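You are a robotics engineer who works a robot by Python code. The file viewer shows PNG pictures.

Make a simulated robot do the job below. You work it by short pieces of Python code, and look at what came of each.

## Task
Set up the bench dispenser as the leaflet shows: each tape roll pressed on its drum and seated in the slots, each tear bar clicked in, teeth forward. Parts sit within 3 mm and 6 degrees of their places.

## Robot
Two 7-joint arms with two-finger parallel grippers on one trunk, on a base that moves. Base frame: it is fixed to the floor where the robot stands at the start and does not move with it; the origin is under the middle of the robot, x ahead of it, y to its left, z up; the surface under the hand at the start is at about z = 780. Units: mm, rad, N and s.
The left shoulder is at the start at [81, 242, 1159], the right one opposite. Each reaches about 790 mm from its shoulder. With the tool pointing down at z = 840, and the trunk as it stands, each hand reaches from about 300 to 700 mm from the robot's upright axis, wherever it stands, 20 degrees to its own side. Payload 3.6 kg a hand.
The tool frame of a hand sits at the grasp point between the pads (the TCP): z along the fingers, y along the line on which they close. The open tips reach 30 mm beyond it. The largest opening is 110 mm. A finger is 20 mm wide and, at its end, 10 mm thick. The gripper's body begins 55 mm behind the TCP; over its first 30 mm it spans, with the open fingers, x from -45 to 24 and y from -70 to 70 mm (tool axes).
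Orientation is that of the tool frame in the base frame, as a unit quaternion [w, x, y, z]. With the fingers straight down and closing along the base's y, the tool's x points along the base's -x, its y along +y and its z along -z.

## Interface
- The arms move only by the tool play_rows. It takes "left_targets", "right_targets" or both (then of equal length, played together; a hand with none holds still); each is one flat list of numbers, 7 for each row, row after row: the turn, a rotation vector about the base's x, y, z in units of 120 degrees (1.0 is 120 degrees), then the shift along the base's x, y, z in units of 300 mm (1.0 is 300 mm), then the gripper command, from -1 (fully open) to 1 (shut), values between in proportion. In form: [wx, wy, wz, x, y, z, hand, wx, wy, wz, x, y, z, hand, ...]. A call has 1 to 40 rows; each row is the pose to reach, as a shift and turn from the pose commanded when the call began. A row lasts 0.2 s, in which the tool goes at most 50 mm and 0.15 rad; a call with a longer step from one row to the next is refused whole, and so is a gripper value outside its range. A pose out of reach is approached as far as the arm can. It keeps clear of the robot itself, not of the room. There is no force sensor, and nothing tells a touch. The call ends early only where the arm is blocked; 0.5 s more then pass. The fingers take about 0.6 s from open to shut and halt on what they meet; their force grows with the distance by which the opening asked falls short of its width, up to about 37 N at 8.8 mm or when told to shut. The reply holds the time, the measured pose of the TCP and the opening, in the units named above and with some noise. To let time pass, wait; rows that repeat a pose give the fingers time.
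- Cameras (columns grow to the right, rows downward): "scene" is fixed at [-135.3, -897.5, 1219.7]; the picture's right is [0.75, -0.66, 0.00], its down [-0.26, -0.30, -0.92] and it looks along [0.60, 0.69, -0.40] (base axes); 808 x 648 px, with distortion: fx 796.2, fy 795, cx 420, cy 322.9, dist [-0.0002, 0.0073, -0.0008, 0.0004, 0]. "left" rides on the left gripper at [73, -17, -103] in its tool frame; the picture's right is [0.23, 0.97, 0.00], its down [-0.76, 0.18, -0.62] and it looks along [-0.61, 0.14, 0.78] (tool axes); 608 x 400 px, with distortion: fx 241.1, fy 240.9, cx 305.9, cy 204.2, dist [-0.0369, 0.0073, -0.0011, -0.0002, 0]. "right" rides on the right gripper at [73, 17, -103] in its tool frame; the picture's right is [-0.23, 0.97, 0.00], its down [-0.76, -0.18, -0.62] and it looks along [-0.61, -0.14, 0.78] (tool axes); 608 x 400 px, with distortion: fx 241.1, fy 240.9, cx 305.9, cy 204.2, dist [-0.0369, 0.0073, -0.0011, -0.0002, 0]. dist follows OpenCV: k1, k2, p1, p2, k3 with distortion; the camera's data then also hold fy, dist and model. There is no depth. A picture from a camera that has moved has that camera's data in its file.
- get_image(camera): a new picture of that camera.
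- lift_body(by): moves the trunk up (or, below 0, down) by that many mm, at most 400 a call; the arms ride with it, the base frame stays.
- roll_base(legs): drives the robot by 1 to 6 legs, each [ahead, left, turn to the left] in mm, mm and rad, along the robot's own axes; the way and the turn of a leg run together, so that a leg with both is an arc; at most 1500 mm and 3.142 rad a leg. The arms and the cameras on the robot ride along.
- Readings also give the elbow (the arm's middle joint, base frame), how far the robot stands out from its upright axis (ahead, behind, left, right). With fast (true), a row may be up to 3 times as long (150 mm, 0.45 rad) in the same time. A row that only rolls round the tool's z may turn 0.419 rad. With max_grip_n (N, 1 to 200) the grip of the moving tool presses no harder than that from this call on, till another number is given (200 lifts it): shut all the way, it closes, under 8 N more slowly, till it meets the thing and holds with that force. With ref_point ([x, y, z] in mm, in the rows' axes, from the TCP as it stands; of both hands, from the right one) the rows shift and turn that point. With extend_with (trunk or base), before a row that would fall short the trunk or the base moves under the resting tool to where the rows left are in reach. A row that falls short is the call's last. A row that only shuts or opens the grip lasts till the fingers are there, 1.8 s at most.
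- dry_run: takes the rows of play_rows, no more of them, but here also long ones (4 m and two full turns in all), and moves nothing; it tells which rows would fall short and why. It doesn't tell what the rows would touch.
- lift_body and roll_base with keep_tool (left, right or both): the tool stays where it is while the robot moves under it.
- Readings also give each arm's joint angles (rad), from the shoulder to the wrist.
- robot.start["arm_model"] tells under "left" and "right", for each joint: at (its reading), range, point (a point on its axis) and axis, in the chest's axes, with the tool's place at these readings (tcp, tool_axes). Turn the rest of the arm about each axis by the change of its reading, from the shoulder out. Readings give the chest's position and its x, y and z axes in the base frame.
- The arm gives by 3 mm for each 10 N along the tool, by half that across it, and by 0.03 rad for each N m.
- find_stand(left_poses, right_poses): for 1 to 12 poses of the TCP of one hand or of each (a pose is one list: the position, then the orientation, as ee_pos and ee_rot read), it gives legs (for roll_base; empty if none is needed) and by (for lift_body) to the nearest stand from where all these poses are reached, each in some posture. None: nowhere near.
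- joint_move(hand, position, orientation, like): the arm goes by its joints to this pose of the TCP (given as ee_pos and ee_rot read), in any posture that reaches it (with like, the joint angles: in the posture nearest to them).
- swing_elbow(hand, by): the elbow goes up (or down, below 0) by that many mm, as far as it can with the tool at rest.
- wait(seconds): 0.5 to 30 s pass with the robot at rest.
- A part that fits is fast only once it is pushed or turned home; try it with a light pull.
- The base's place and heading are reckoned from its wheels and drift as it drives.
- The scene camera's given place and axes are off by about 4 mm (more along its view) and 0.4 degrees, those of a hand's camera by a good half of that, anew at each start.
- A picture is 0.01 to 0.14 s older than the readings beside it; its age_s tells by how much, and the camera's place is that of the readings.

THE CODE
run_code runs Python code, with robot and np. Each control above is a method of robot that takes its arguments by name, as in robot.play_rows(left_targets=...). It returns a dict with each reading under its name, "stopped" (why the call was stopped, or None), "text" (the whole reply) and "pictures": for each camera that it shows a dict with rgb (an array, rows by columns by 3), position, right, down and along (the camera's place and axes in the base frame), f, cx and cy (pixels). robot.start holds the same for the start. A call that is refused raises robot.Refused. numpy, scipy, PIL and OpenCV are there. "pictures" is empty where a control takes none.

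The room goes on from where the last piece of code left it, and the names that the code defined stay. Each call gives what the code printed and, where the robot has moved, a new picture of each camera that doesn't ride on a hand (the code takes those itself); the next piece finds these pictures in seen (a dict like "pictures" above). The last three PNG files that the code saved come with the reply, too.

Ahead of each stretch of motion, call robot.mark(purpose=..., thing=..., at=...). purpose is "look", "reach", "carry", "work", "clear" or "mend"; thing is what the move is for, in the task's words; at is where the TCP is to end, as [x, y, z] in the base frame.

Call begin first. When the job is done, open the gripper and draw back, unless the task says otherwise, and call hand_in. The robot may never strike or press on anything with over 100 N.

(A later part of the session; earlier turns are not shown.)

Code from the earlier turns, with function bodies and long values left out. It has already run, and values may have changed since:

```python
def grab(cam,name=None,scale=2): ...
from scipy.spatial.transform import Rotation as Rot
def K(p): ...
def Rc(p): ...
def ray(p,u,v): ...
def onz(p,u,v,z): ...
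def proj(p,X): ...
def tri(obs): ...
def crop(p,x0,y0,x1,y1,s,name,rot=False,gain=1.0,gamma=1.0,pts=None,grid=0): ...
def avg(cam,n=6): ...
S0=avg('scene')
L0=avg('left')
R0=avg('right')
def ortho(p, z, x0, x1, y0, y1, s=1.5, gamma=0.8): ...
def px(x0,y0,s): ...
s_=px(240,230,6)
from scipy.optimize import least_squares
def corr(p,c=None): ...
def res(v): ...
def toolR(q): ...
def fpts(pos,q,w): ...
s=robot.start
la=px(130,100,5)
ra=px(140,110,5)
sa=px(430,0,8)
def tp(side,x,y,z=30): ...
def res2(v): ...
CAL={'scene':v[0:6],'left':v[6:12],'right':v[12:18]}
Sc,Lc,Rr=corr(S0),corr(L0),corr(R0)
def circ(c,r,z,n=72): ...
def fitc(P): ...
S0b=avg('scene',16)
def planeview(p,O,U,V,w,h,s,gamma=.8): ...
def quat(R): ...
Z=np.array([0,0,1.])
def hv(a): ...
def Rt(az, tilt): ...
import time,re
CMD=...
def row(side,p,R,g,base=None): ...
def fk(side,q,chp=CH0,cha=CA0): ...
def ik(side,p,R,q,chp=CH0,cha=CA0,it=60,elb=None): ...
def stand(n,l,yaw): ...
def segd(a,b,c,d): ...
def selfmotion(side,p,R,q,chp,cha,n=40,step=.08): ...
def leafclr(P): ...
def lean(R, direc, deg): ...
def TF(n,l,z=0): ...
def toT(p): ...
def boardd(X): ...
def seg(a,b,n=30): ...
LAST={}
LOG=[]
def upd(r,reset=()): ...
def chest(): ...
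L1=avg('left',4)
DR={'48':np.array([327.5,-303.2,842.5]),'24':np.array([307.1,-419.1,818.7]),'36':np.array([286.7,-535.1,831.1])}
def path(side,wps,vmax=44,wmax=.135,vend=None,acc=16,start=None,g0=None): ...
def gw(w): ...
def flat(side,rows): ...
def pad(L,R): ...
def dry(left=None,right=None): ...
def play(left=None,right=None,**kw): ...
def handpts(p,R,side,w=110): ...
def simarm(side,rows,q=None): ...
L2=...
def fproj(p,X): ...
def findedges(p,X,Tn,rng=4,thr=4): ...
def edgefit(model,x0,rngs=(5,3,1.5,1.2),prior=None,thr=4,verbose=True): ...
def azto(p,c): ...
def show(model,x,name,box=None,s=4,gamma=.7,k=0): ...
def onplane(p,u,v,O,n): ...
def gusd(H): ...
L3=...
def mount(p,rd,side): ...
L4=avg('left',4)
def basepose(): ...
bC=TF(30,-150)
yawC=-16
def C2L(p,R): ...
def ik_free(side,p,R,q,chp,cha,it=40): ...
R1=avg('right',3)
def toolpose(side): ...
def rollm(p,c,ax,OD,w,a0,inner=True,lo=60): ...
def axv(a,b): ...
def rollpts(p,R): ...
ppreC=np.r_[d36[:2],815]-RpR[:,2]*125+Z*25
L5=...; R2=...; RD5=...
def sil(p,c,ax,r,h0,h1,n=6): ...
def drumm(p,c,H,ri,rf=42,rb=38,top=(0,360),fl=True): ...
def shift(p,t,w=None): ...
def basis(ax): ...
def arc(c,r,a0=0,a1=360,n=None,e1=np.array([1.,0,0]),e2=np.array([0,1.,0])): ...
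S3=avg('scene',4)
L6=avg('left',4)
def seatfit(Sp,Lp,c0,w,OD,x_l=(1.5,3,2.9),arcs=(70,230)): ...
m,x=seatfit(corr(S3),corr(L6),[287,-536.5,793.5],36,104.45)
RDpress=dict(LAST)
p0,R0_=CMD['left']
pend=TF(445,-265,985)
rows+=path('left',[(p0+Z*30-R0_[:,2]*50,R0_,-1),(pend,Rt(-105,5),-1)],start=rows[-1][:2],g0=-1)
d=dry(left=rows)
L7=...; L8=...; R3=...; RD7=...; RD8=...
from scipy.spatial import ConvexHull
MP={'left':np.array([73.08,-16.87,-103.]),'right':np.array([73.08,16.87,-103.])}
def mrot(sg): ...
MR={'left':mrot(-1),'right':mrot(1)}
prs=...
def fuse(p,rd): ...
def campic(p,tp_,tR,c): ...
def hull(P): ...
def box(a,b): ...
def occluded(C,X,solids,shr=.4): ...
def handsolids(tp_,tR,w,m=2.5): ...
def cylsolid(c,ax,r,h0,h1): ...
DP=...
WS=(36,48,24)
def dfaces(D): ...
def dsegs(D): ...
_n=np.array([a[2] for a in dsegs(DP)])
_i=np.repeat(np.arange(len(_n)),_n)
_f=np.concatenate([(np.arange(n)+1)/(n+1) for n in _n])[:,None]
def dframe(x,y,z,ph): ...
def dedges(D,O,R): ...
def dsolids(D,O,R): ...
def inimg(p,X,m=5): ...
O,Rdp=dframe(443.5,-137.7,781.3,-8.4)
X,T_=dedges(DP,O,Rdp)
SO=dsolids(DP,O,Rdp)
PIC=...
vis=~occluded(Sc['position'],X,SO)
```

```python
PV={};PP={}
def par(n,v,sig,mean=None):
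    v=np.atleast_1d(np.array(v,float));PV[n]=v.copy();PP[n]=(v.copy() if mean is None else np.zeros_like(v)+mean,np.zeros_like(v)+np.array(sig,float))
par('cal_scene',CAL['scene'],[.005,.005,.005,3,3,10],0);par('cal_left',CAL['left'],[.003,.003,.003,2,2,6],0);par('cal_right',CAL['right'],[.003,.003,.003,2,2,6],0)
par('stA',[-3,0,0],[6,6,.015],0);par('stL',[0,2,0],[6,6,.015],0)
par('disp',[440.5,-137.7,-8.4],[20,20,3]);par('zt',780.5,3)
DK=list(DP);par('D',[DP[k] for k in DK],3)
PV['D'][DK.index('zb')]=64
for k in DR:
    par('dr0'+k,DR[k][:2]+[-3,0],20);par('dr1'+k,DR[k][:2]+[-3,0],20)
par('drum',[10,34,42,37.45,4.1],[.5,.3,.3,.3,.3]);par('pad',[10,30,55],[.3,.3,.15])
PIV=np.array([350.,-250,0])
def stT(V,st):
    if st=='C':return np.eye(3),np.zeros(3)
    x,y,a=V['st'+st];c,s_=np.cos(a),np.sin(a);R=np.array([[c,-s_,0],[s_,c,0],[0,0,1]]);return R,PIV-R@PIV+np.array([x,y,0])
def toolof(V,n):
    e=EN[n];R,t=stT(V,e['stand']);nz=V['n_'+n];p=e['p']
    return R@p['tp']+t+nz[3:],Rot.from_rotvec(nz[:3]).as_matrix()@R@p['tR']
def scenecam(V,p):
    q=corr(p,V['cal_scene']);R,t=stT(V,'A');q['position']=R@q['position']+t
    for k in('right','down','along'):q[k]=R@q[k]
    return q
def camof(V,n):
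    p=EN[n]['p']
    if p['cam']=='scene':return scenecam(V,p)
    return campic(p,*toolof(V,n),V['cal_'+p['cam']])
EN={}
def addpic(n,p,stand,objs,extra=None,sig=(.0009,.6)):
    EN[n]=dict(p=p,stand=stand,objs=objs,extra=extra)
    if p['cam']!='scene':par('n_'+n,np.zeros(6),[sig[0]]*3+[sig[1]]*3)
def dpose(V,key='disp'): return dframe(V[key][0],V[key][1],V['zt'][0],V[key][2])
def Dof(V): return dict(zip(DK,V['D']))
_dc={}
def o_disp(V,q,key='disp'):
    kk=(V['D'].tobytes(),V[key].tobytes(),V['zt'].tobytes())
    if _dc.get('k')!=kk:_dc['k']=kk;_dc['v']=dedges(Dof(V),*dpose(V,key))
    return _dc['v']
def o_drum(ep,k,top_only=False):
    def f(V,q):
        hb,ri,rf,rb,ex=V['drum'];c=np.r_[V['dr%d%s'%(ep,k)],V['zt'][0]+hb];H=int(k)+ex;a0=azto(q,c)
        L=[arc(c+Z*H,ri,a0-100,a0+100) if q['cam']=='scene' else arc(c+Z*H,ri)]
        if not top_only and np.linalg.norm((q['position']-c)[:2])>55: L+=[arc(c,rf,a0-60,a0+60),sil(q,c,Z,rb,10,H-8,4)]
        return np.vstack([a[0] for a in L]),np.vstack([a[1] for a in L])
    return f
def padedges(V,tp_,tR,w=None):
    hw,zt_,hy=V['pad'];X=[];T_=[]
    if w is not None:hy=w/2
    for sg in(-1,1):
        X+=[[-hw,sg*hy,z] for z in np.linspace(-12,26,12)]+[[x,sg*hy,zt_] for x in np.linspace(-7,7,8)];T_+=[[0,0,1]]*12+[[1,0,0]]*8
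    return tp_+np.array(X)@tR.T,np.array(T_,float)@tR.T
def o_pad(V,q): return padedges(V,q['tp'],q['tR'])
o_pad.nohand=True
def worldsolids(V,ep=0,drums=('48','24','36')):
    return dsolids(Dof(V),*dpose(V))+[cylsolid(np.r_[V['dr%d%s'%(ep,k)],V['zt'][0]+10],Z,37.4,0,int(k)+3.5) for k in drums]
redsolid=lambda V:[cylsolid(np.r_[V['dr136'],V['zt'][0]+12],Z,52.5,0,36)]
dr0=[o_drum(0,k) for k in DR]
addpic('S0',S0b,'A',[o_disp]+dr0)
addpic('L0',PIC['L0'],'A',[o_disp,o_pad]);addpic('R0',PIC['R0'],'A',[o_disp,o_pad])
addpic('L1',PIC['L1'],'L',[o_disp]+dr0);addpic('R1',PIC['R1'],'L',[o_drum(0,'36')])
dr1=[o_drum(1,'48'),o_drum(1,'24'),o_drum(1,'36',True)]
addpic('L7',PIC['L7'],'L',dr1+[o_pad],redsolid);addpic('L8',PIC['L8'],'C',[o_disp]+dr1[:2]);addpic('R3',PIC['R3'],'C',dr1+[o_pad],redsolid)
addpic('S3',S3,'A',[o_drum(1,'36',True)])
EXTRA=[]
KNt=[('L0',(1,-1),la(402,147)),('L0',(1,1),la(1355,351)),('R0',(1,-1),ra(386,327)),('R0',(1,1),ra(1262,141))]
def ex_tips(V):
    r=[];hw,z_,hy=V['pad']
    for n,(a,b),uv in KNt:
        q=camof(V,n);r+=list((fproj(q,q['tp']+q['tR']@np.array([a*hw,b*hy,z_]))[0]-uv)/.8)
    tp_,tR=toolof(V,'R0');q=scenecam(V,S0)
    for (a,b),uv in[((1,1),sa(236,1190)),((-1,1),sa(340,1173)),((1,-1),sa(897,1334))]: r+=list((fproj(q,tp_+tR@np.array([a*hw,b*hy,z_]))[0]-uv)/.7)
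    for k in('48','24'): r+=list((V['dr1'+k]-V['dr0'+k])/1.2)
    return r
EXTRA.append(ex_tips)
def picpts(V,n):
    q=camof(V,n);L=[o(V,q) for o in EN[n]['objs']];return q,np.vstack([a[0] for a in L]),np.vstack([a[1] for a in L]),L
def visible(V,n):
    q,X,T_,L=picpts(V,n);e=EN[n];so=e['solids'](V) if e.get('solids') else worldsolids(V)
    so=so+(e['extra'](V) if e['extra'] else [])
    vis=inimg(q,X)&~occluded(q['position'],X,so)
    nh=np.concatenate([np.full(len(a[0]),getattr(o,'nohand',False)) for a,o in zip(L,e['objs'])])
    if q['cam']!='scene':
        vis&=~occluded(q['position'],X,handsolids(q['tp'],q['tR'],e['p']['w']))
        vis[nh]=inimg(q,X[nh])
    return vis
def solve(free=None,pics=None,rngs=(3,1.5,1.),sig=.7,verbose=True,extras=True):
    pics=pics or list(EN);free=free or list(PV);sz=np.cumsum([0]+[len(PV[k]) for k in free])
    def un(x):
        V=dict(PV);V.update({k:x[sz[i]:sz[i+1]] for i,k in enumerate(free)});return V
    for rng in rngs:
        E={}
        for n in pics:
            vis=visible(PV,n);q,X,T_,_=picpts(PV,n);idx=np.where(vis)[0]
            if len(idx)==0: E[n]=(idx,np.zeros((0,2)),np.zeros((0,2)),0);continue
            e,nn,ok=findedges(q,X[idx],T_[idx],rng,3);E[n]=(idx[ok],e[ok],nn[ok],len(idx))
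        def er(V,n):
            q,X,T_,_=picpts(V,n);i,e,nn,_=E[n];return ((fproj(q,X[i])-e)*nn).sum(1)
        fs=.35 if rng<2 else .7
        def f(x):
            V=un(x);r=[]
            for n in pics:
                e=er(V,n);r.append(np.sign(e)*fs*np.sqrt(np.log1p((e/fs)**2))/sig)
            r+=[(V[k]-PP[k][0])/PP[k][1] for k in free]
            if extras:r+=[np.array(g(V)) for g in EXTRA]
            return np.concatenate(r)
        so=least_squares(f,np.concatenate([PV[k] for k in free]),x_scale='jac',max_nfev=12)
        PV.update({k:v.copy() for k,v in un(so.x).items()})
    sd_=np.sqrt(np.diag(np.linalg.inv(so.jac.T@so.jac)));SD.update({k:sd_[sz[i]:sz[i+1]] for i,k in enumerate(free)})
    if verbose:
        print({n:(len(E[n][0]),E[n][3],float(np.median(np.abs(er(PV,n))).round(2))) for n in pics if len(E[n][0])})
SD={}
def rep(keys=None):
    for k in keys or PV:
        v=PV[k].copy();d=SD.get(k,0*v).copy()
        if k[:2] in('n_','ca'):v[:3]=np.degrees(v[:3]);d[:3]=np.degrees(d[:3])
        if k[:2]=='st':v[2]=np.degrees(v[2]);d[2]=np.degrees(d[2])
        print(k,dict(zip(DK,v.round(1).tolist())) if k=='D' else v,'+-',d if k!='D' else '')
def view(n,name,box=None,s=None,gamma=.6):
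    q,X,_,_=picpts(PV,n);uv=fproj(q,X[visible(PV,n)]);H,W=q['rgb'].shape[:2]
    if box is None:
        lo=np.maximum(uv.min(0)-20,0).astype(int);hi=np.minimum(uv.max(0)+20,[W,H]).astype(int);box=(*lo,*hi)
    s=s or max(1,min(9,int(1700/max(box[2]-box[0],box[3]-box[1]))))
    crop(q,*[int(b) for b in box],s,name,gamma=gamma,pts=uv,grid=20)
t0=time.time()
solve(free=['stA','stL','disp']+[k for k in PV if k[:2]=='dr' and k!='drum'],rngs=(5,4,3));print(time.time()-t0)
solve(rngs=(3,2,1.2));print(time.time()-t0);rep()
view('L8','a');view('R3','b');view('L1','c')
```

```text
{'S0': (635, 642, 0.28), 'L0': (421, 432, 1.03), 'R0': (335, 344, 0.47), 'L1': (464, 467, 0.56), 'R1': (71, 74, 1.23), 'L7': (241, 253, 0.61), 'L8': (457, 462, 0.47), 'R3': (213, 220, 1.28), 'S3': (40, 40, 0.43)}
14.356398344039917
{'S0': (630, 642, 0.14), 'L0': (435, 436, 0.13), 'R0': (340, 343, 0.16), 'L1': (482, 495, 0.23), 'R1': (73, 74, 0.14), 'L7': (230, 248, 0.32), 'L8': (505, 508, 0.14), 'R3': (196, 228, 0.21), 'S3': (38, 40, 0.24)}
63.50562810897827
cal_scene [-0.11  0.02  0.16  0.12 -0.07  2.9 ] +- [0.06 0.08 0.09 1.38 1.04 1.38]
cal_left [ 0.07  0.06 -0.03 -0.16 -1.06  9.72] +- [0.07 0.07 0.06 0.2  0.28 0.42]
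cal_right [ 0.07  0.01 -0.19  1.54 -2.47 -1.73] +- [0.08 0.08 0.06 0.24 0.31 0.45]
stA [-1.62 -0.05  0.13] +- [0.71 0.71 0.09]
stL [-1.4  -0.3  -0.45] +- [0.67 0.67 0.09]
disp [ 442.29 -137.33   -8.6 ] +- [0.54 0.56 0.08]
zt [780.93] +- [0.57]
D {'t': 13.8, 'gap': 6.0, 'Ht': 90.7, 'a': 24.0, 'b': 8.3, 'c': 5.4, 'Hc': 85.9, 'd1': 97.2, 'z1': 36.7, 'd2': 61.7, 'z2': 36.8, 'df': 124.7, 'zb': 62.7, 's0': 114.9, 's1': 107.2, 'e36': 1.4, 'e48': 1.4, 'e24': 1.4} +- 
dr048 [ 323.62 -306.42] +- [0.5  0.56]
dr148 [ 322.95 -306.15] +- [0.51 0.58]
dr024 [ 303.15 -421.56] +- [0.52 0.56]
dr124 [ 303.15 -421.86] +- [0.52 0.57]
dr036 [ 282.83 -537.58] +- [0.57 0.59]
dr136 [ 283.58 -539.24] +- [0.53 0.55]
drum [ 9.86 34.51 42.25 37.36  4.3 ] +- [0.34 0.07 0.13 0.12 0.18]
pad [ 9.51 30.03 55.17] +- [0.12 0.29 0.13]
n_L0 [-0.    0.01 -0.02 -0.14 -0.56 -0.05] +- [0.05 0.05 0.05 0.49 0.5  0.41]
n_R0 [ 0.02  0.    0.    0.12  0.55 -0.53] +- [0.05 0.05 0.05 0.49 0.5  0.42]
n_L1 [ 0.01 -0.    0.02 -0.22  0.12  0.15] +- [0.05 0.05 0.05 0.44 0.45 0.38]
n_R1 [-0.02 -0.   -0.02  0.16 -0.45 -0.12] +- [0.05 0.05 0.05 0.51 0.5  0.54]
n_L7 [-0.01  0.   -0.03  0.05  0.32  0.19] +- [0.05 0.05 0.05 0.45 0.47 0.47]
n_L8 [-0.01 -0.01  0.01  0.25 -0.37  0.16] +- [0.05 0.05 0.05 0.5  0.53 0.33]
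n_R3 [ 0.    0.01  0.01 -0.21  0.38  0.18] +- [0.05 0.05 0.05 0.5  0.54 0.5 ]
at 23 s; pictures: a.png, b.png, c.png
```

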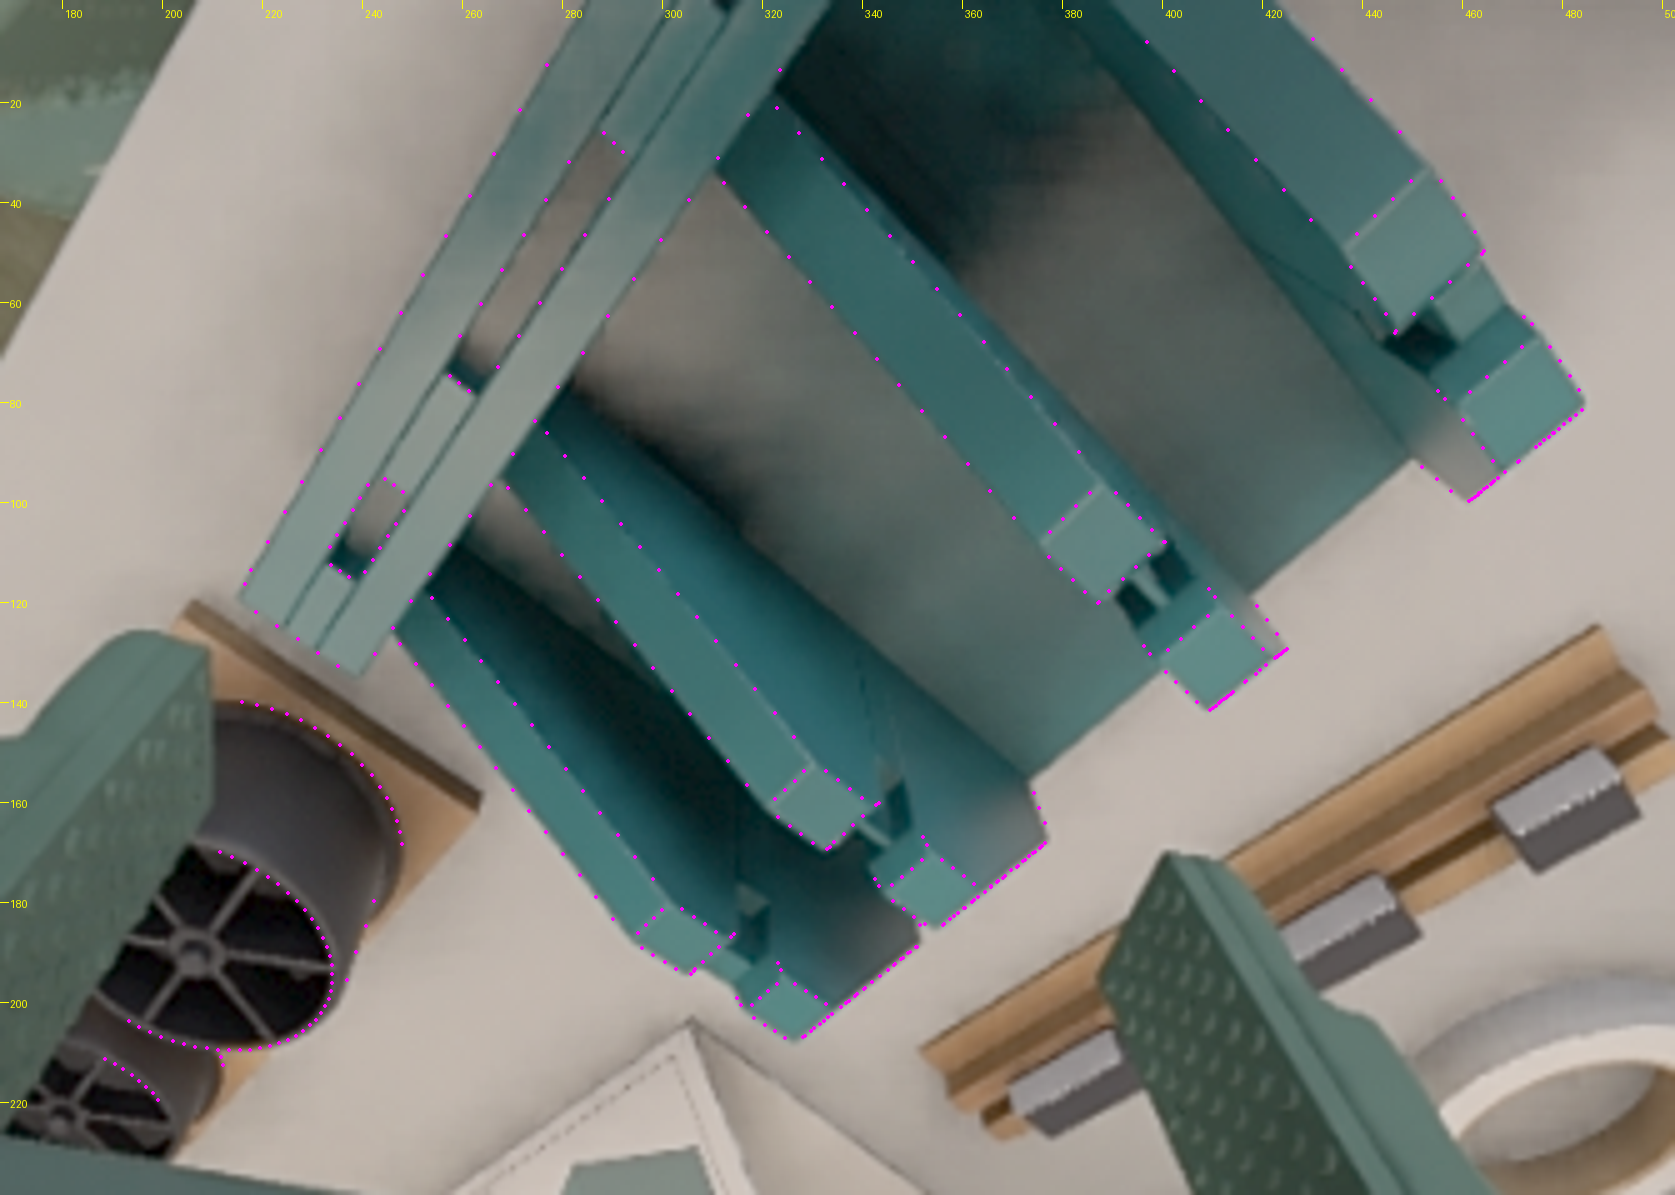

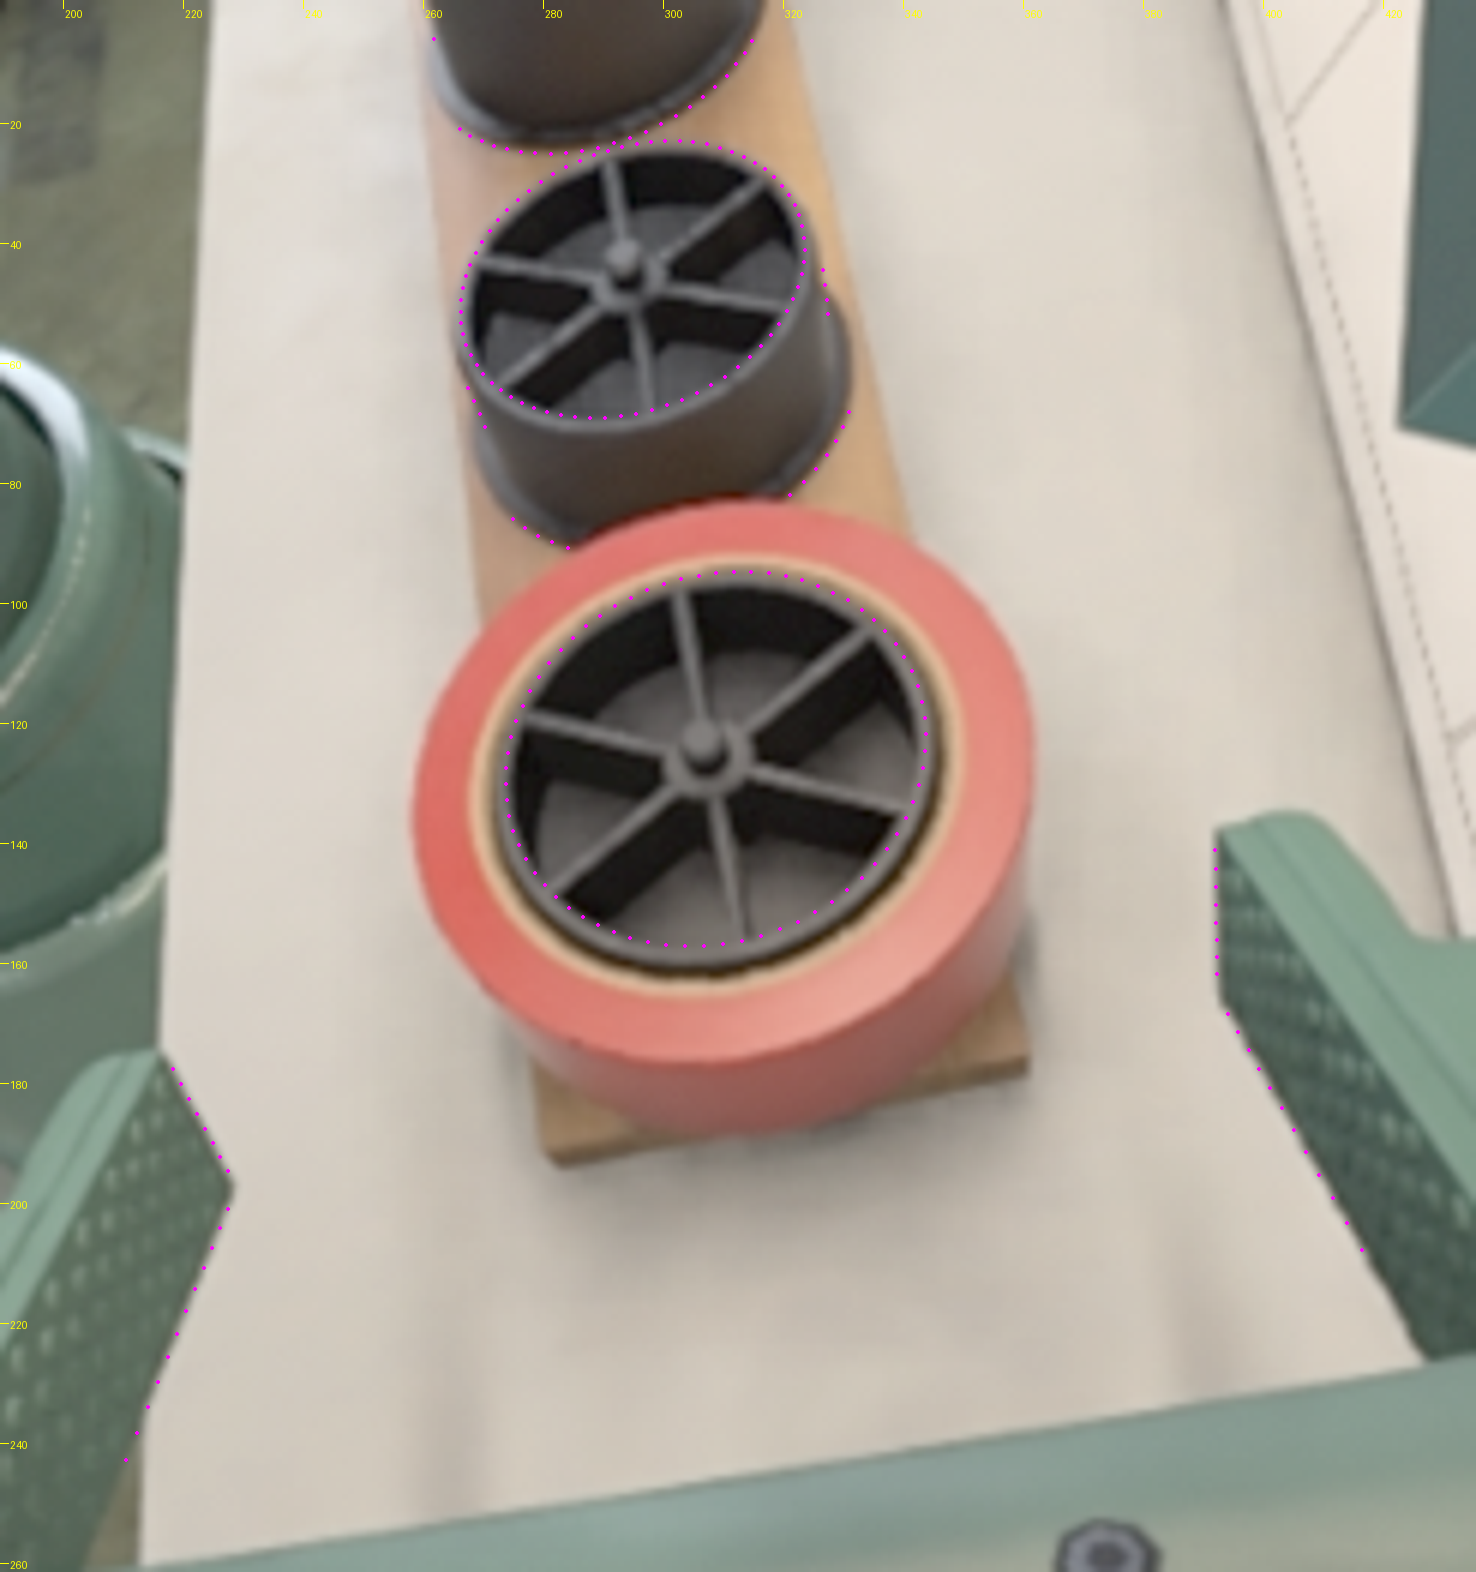

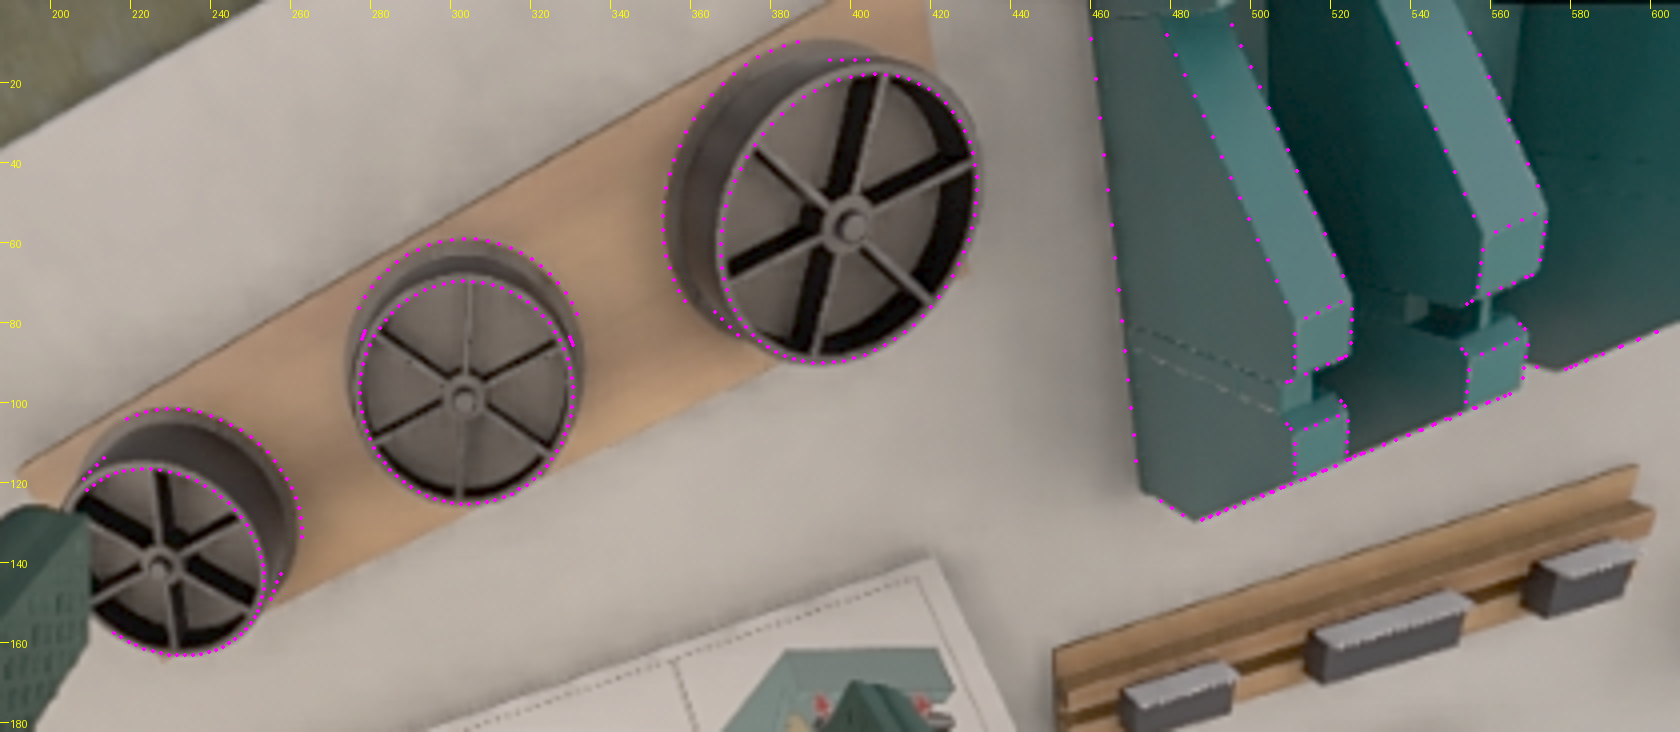

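```python
par('rim',[35.4],.5);par('core',[41.2],.3);par('OD36',104.4,.5);par('OD48',104.5,1);par('OD24',109.7,1)
def o_drum(ep,k,top_only=False):
    def f(V,q):
        hb,ri,rf,rb,ex=V['drum'];c=np.r_[V['dr%d%s'%(ep,k)],V['zt'][0]+hb];H=int(k)+ex;a0=azto(q,c)
        L=[arc(c+Z*H,ri,a0-80,a0+80)]
        if top_only: L+=[arc(c+Z*(int(k)+2),V['core'][0],n=48),arc(c+Z*(int(k)+1.1),V['OD'+k][0]/2,a0+100,a0+260)]
        else:
            L+=[arc(c+Z*H,V['rim'][0],a0+140,a0+220,n=8),arc(c,rf,a0-60,a0+60),sil(q,c,Z,rb,10,H-8,4)]
        return np.vstack([a[0] for a in L]),np.vstack([a[1] for a in L])
    return f
dr0=[o_drum(0,k) for k in DR];dr1=[o_drum(1,'48'),o_drum(1,'24'),o_drum(1,'36',True)]
redsolid=lambda V:[cylsolid(np.r_[V['dr136'],V['zt'][0]+12],Z,52.2,0,35)]
for n,o in dict(S0=[o_disp]+dr0,L1=[o_disp]+dr0,R1=[o_drum(0,'36')],L7=dr1+[o_pad],L8=[o_disp]+dr1[:2],R3=dr1+[o_pad],S3=dr1[2:]).items():EN[n]['objs']=o
PV['drum'][1]=34
solve(rngs=(2,1.2));rep([k for k in PV]);view('R3','a')
```

```text
{'S0': (638, 641, 0.1), 'L0': (435, 436, 0.13), 'R0': (340, 343, 0.16), 'L1': (399, 413, 0.11), 'R1': (52, 52, 0.12), 'L7': (207, 220, 0.12), 'L8': (488, 490, 0.12), 'R3': (205, 211, 0.09), 'S3': (108, 112, 0.12)}
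cal_scene [-0.16  0.02  0.15  0.13  0.78  2.03] +- [0.06 0.08 0.08 1.36 1.01 1.26]
cal_left [ 0.05  0.01 -0.02 -0.29 -0.98  9.68] +- [0.07 0.07 0.06 0.19 0.28 0.42]
cal_right [ 0.05 -0.02 -0.18  1.47 -2.4  -1.81] +- [0.07 0.08 0.06 0.23 0.3  0.44]
stA [-1.56  0.04  0.13] +- [0.7  0.7  0.09]
stL [-1.84 -0.74 -0.37] +- [0.66 0.66 0.09]
disp [ 442.37 -137.16   -8.57] +- [0.54 0.54 0.08]
zt [780.75] +- [0.55]
D {'t': 13.8, 'gap': 6.1, 'Ht': 90.8, 'a': 24.1, 'b': 8.3, 'c': 5.3, 'Hc': 86.0, 'd1': 97.2, 'z1': 36.8, 'd2': 61.7, 'z2': 36.9, 'df': 124.8, 'zb': 62.8, 's0': 114.9, 's1': 107.2, 'e36': 1.4, 'e48': 1.4, 'e24': 1.4} +- 
dr048 [ 323.24 -306.  ] +- [0.49 0.53]
dr148 [ 323.37 -305.87] +- [0.51 0.56]
dr024 [ 302.73 -422.14] +- [0.49 0.52]
dr124 [ 302.99 -422.06] +- [0.5  0.55]
dr036 [ 282.29 -538.14] +- [0.53 0.54]
dr136 [ 282.88 -539.73] +- [0.5  0.52]
drum [ 9.69 33.89 41.98 37.42  4.  ] +- [0.32 0.09 0.11 0.11 0.13]
pad [ 9.51 30.01 55.19] +- [0.12 0.29 0.13]
n_L0 [-0.01  0.01 -0.02 -0.24 -0.46  0.13] +- [0.05 0.05 0.05 0.49 0.49 0.41]
n_R0 [ 0.02 -0.    0.    0.22  0.47 -0.58] +- [0.05 0.05 0.05 0.49 0.49 0.41]
n_L1 [ 0.02 -0.01 -0.01  0.2   0.2   0.12] +- [0.05 0.05 0.05 0.44 0.44 0.38]
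n_R1 [-0.02  0.   -0.01 -0.07 -0.54 -0.12] +- [0.05 0.05 0.05 0.51 0.5  0.55]
n_L7 [ 0.    0.    0.   -0.15  0.33  0.03] +- [0.05 0.05 0.05 0.45 0.46 0.46]
n_L8 [-0.02 -0.    0.01  0.26 -0.25  0.19] +- [0.05 0.05 0.05 0.49 0.52 0.33]
n_R3 [ 0.    0.    0.01 -0.22  0.27  0.24] +- [0.05 0.05 0.05 0.5  0.52 0.47]
rim [35.68] +- [0.21]
core [41.04] +- [0.1]
OD36 [104.43] +- [0.31]
OD48 [104.5] +- [1.]
OD24 [109.7] +- [1.]
at 23 s; pictures: a.png
```

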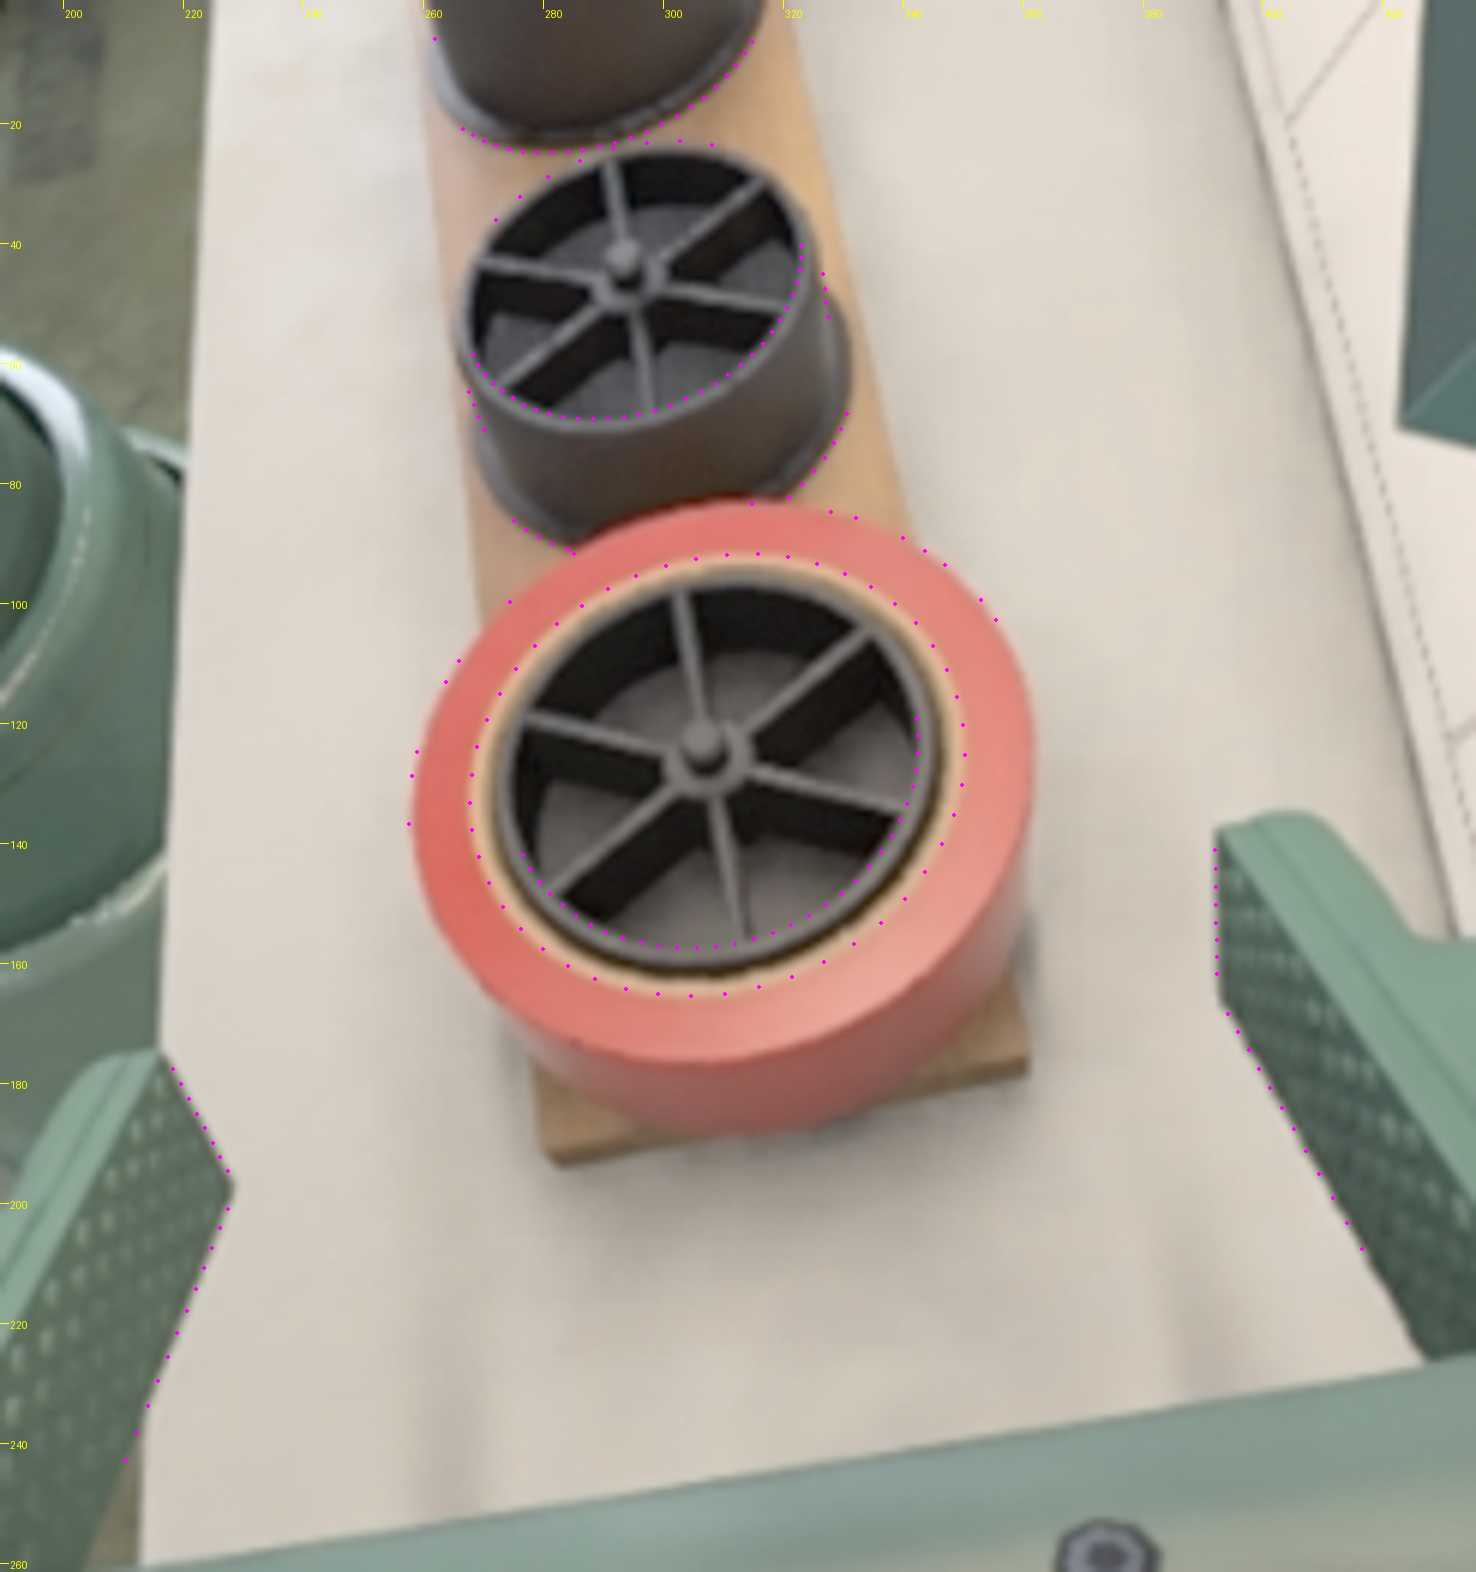

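```python
CMD['right']=toolof(PV,'R3');CMD['left']=toolof(PV,'L8')
ZT=PV['zt'][0];ZF=ZT+9.7+2
def grasp_side(k,azh=80,th=55,d=15,up=3):
    R=Rt(azh+180,-th);c=np.r_[PV['dr1'+k],ZF+int(k)/2];return c+Z*up-R[:,2]*d,R,c
pG,RG,cG=grasp_side('36')
rowsR=path('right',[(pG-RG[:,2]*55,RG,None),(pG,RG,None)],vmax=32,vend=8)
rowsR+=[(pG,RG,1.)]*3
rowsR+=path('right',[(pG+Z*15,RG,1.)],start=(pG,RG),g0=1.,vmax=10,acc=6)
brown=np.array([471.7,61.3,0])
rowsL=path('left',[(brown+Z*915,Rt(-75,0),None)],vmax=30)
d=dry(left=rowsL,right=rowsR);print(d,len(rowsL),len(rowsR))
def snap(*cams,n=4):
    out=[]
    for c in cams:
        p=avg(c,n);p['cam']=c
        if c!='scene':p=fuse(p,LAST);p['cmd']=CMD[c]
        out.append(p)
    return out if len(out)>1 else out[0]
if 'every row' in d:
    robot.mark(purpose='reach',thing='red roll on its drum',at=[float(a) for a in pG])
    r=play(left=rowsL,right=rowsR)
    R4,L9=snap('right','left');crop(R4,0,0,608,400,3,'a',gamma=.7);crop(L9,0,0,608,400,2,'b')
```

```text
every row is in reach 9 13
left t 26.1 pos [472.3  61.1 915.2] err [ 0.6 -0.2  0.2] rot err deg [-0.23 -0.11 -0.14] w 109.8 q [1.731, 1.302, -1.744, 2.152, 1.984, -1.698, 0.349] elb [327.9, 307.9, 1150.7]
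right t 26.1 pos [ 281.8 -552.9  837.4] err [ 1.06 -1.07  0.35] rot err deg [0.04 0.23 0.24] w 103.3 q [0.415, 1.164, -0.585, 1.676, 2.564, -1.489, 1.916] elb [-20.3, -691.6, 1029.2]
at 26 s; pictures: scene, a.png, b.png
```

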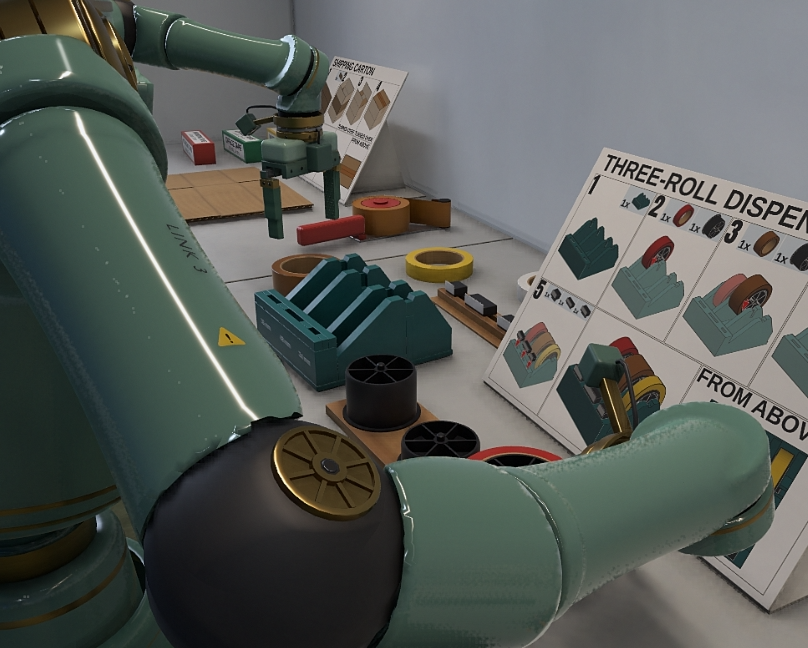

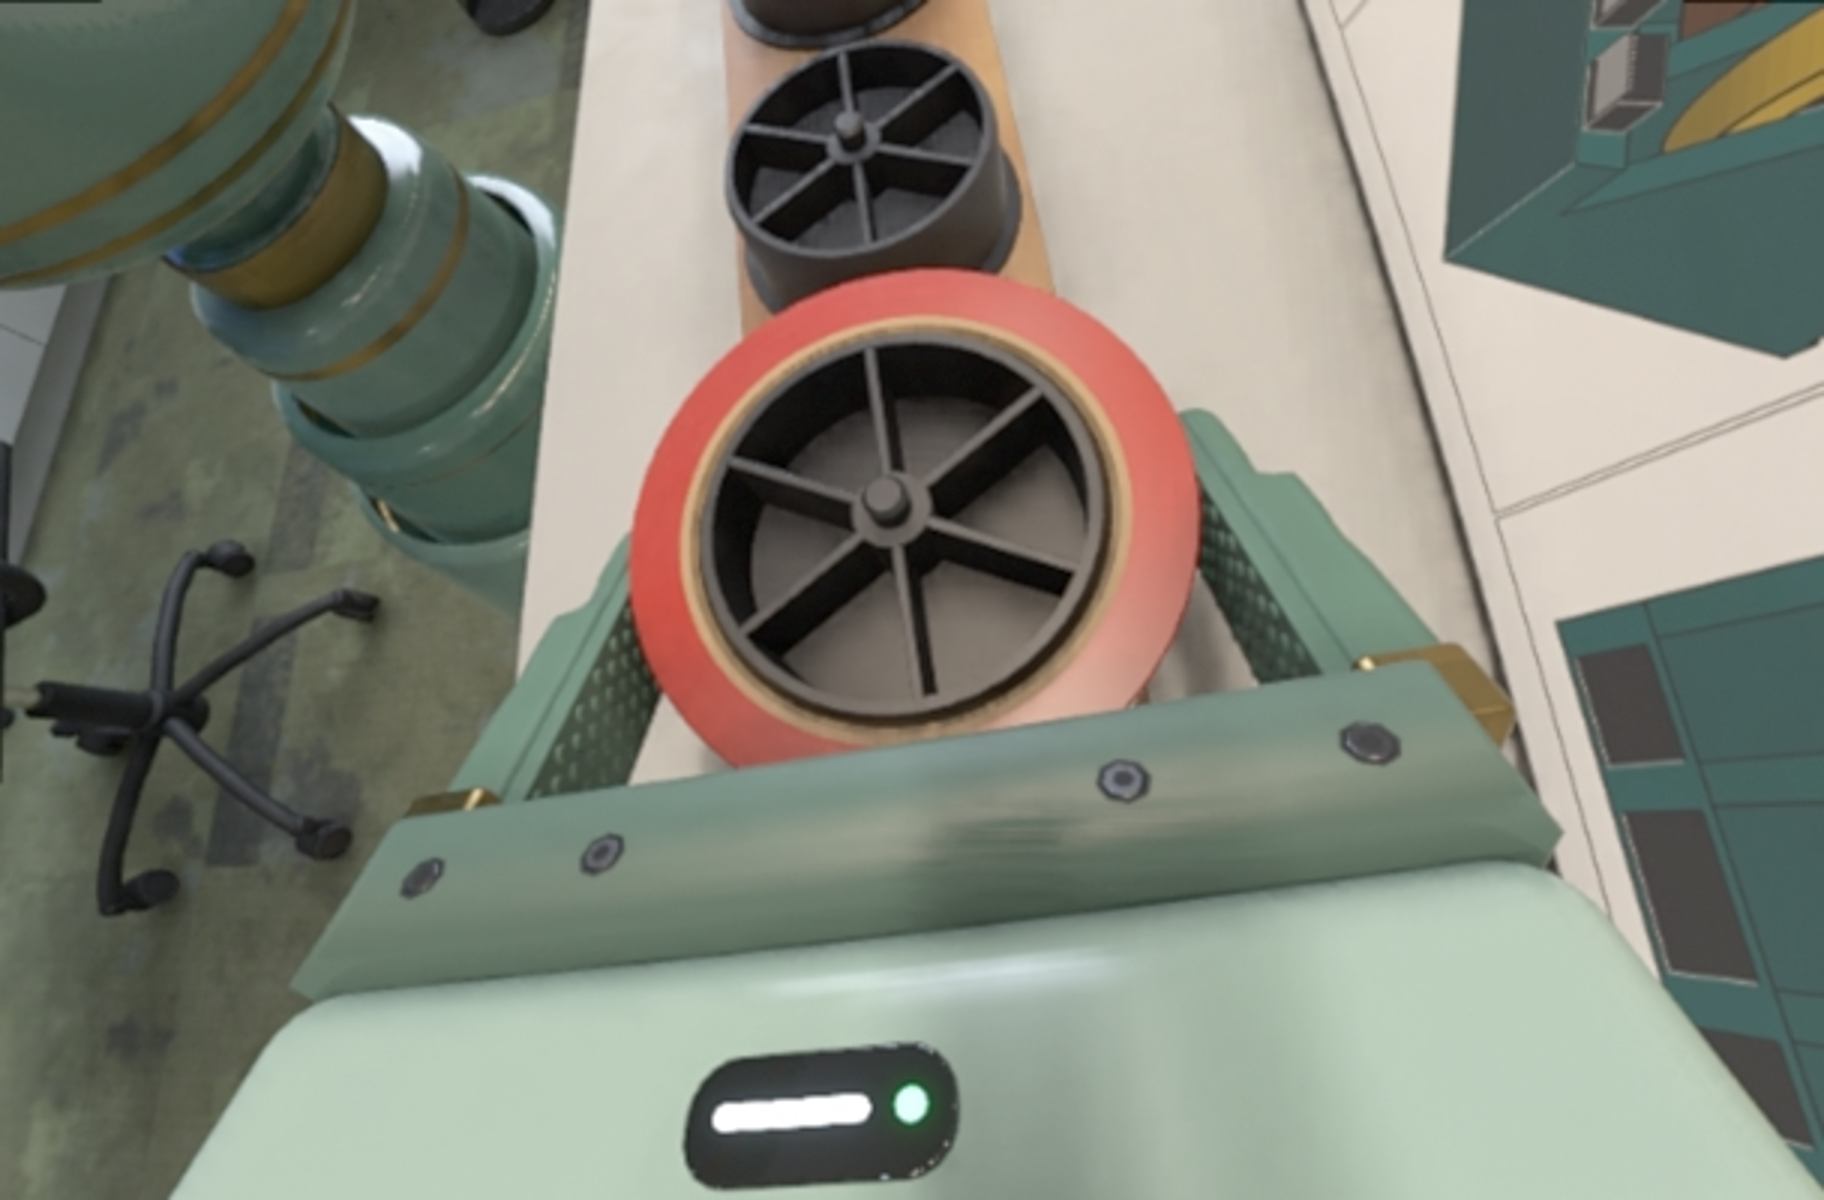

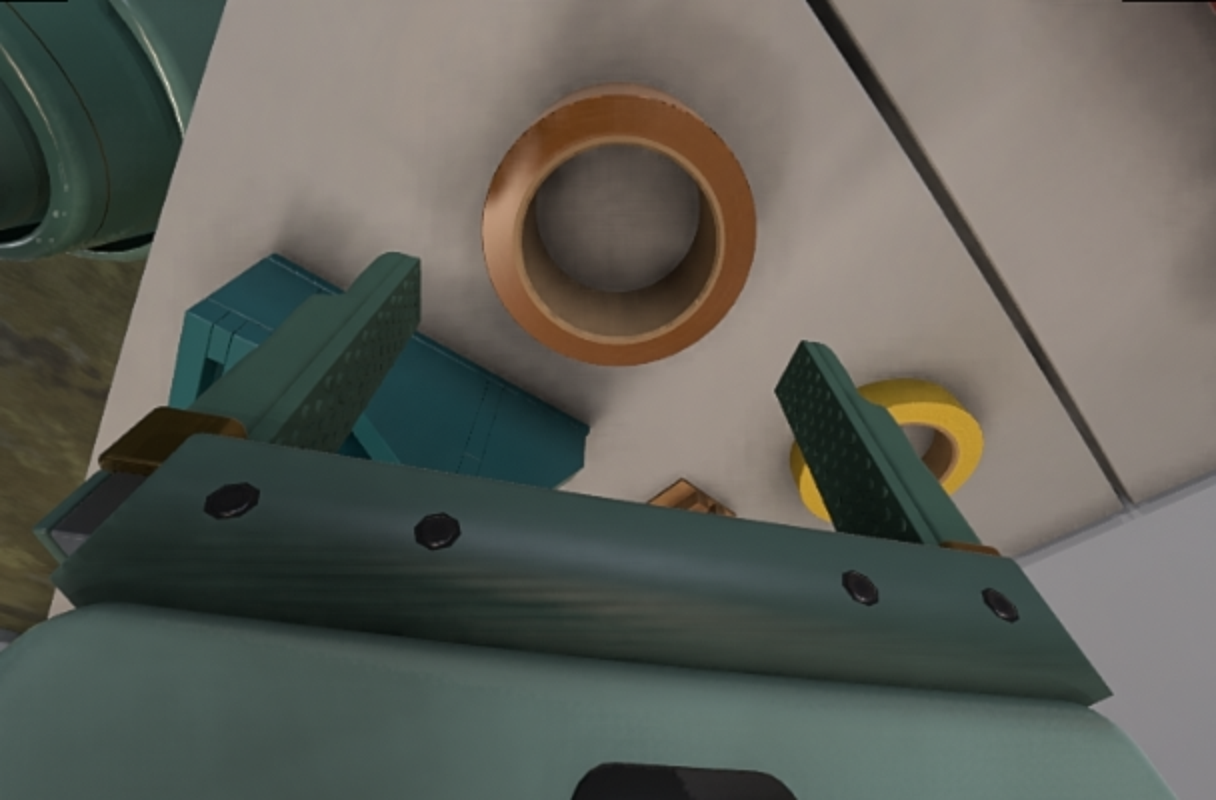

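```python
def toolcam(p):
    return campic(p,np.zeros(3),np.eye(3),PV['cal_'+p['cam']])
def axr(ax0,a,b):
    B=basis(ax0);v=ax0+a*B['e1']+b*B['e2'];return v/np.linalg.norm(v)
def asm_edges(q,c,ax,w,OD,prot=2.,pin=6.,hub=7.3,web=None,side=True):
    """c: roll centre, ax: toward the spoke face"""
    v=q['position']-c;e1=v-ax*(v@ax);e1/=np.linalg.norm(e1);B=dict(e1=e1,e2=np.cross(ax,e1));H=w/2+prot
    L=[arc(c+ax*H,33.9,n=72,**B),arc(c+ax*w/2,41.04,n=60,**B),arc(c+ax*(w/2-.9),OD/2,75,285,**B),arc(c+ax*H,hub,n=16,**B),arc(c+ax*(H+pin),3.9,100,260,n=8,**B)]
    if web is not None:L.append(arc(c+ax*web,33.9,120,240,**B))
    return np.vstack([a[0] for a in L]),np.vstack([a[1] for a in L])
def inhand(p,c0,ax0,w,OD,name='a'):
    q=toolcam(p);hs=[handsolids(np.zeros(3),np.eye(3),p['w'])[0]]
    X,_=asm_edges(q,c0,ax0,w,OD,web=1);vis=~occluded(q['position'],X,hs)
    def m(x):
        X,T_=asm_edges(q,x[:3],axr(ax0,x[3],x[4]),w,x[5],x[6],x[7],x[8],x[9]);return [(q,X[vis],T_[vis])]
    x=edgefit(m,[*c0,0,0,OD,2,6,7.3,1],rngs=(4,3,1.5,1),prior=lambda x:[(x[5]-OD)/.5,(x[6]-2)/1,(x[7]-6)/1,(x[8]-7.3)/1,(x[9]-1)/1])
    print('centre',x[:3],'was',c0,'tilt',np.degrees(x[3:5]),'OD,prot,pin,hub,web',x[5:]);show(m,x,name);return x[:3],axr(ax0,x[3],x[4])
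HC,HA=inhand(R4,RG.T@(cG-pG),RG.T@Z,36,104.4)
qS=scenecam(PV,S0b);O,Rdp=dpose(PV);D=Dof(PV);W,walls,cen=dfaces(D);print(W,walls,cen)
loc=lambda X:Rdp.T@(X-O)
print('slot',[loc(onplane(qS,*s_(*uv),O+Rdp[:,1]*walls[1][1],Rdp[:,1])) for uv in[(730,265),(763,268),(763,350),(731,353)]],[loc(onplane(qS,*s_(*uv),O+Rdp[:,1]*walls[3][1],Rdp[:,1])) for uv in[(998,522),(1035,514)]])
q1=camof(PV,'L1');l1=px(400,0,7);print([loc(onplane(q1,*l1(*uv),O+Rdp[:,1]*walls[2][1],Rdp[:,1])) for uv in[(977,517),(973,567),(1075,535),(1068,595)]])
```

```text
n 167 of 210 med 0.21 rms 0.39 sd [0.11 0.06 0.21 0.   0.   0.18 0.16 0.41 0.13 0.2 ]
centre [-5.25 -0.22 21.03] was [-2.46  0.   16.72] tilt [4.33 0.62] OD,prot,pin,hub,web [107.39   5.29   8.27   7.28   2.93]
181.43080210190132 [(np.float64(90.71540105095066), np.float64(76.91347073369573)), (np.float64(34.83911045606854), np.float64(21.037180138813603)), (np.float64(-33.03718013881359), np.float64(-46.839110456068525)), (np.float64(-76.91347073369572), np.float64(-90.71540105095065))] {'36': np.float64(55.876290594882136), '48': np.float64(-5.999999999999993), '24': np.float64(-61.87629059488212)}
slot [array([-3.54, 21.04, 86.73]), array([ 4.48, 21.04, 84.5 ]), array([ 3.95, 21.04, 65.63]), array([-3.92, 21.04, 66.52])] [array([ -4.2 , -90.72,  66.95]), array([  4.44, -90.72,  66.75])]
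[array([ -4.42, -46.84,  66.63]), array([  3.97, -46.84,  66.48]), array([ -5.55, -46.84,  86.32]), array([  4.01, -46.84,  86.16])]
at 26 s; pictures: a.png
```

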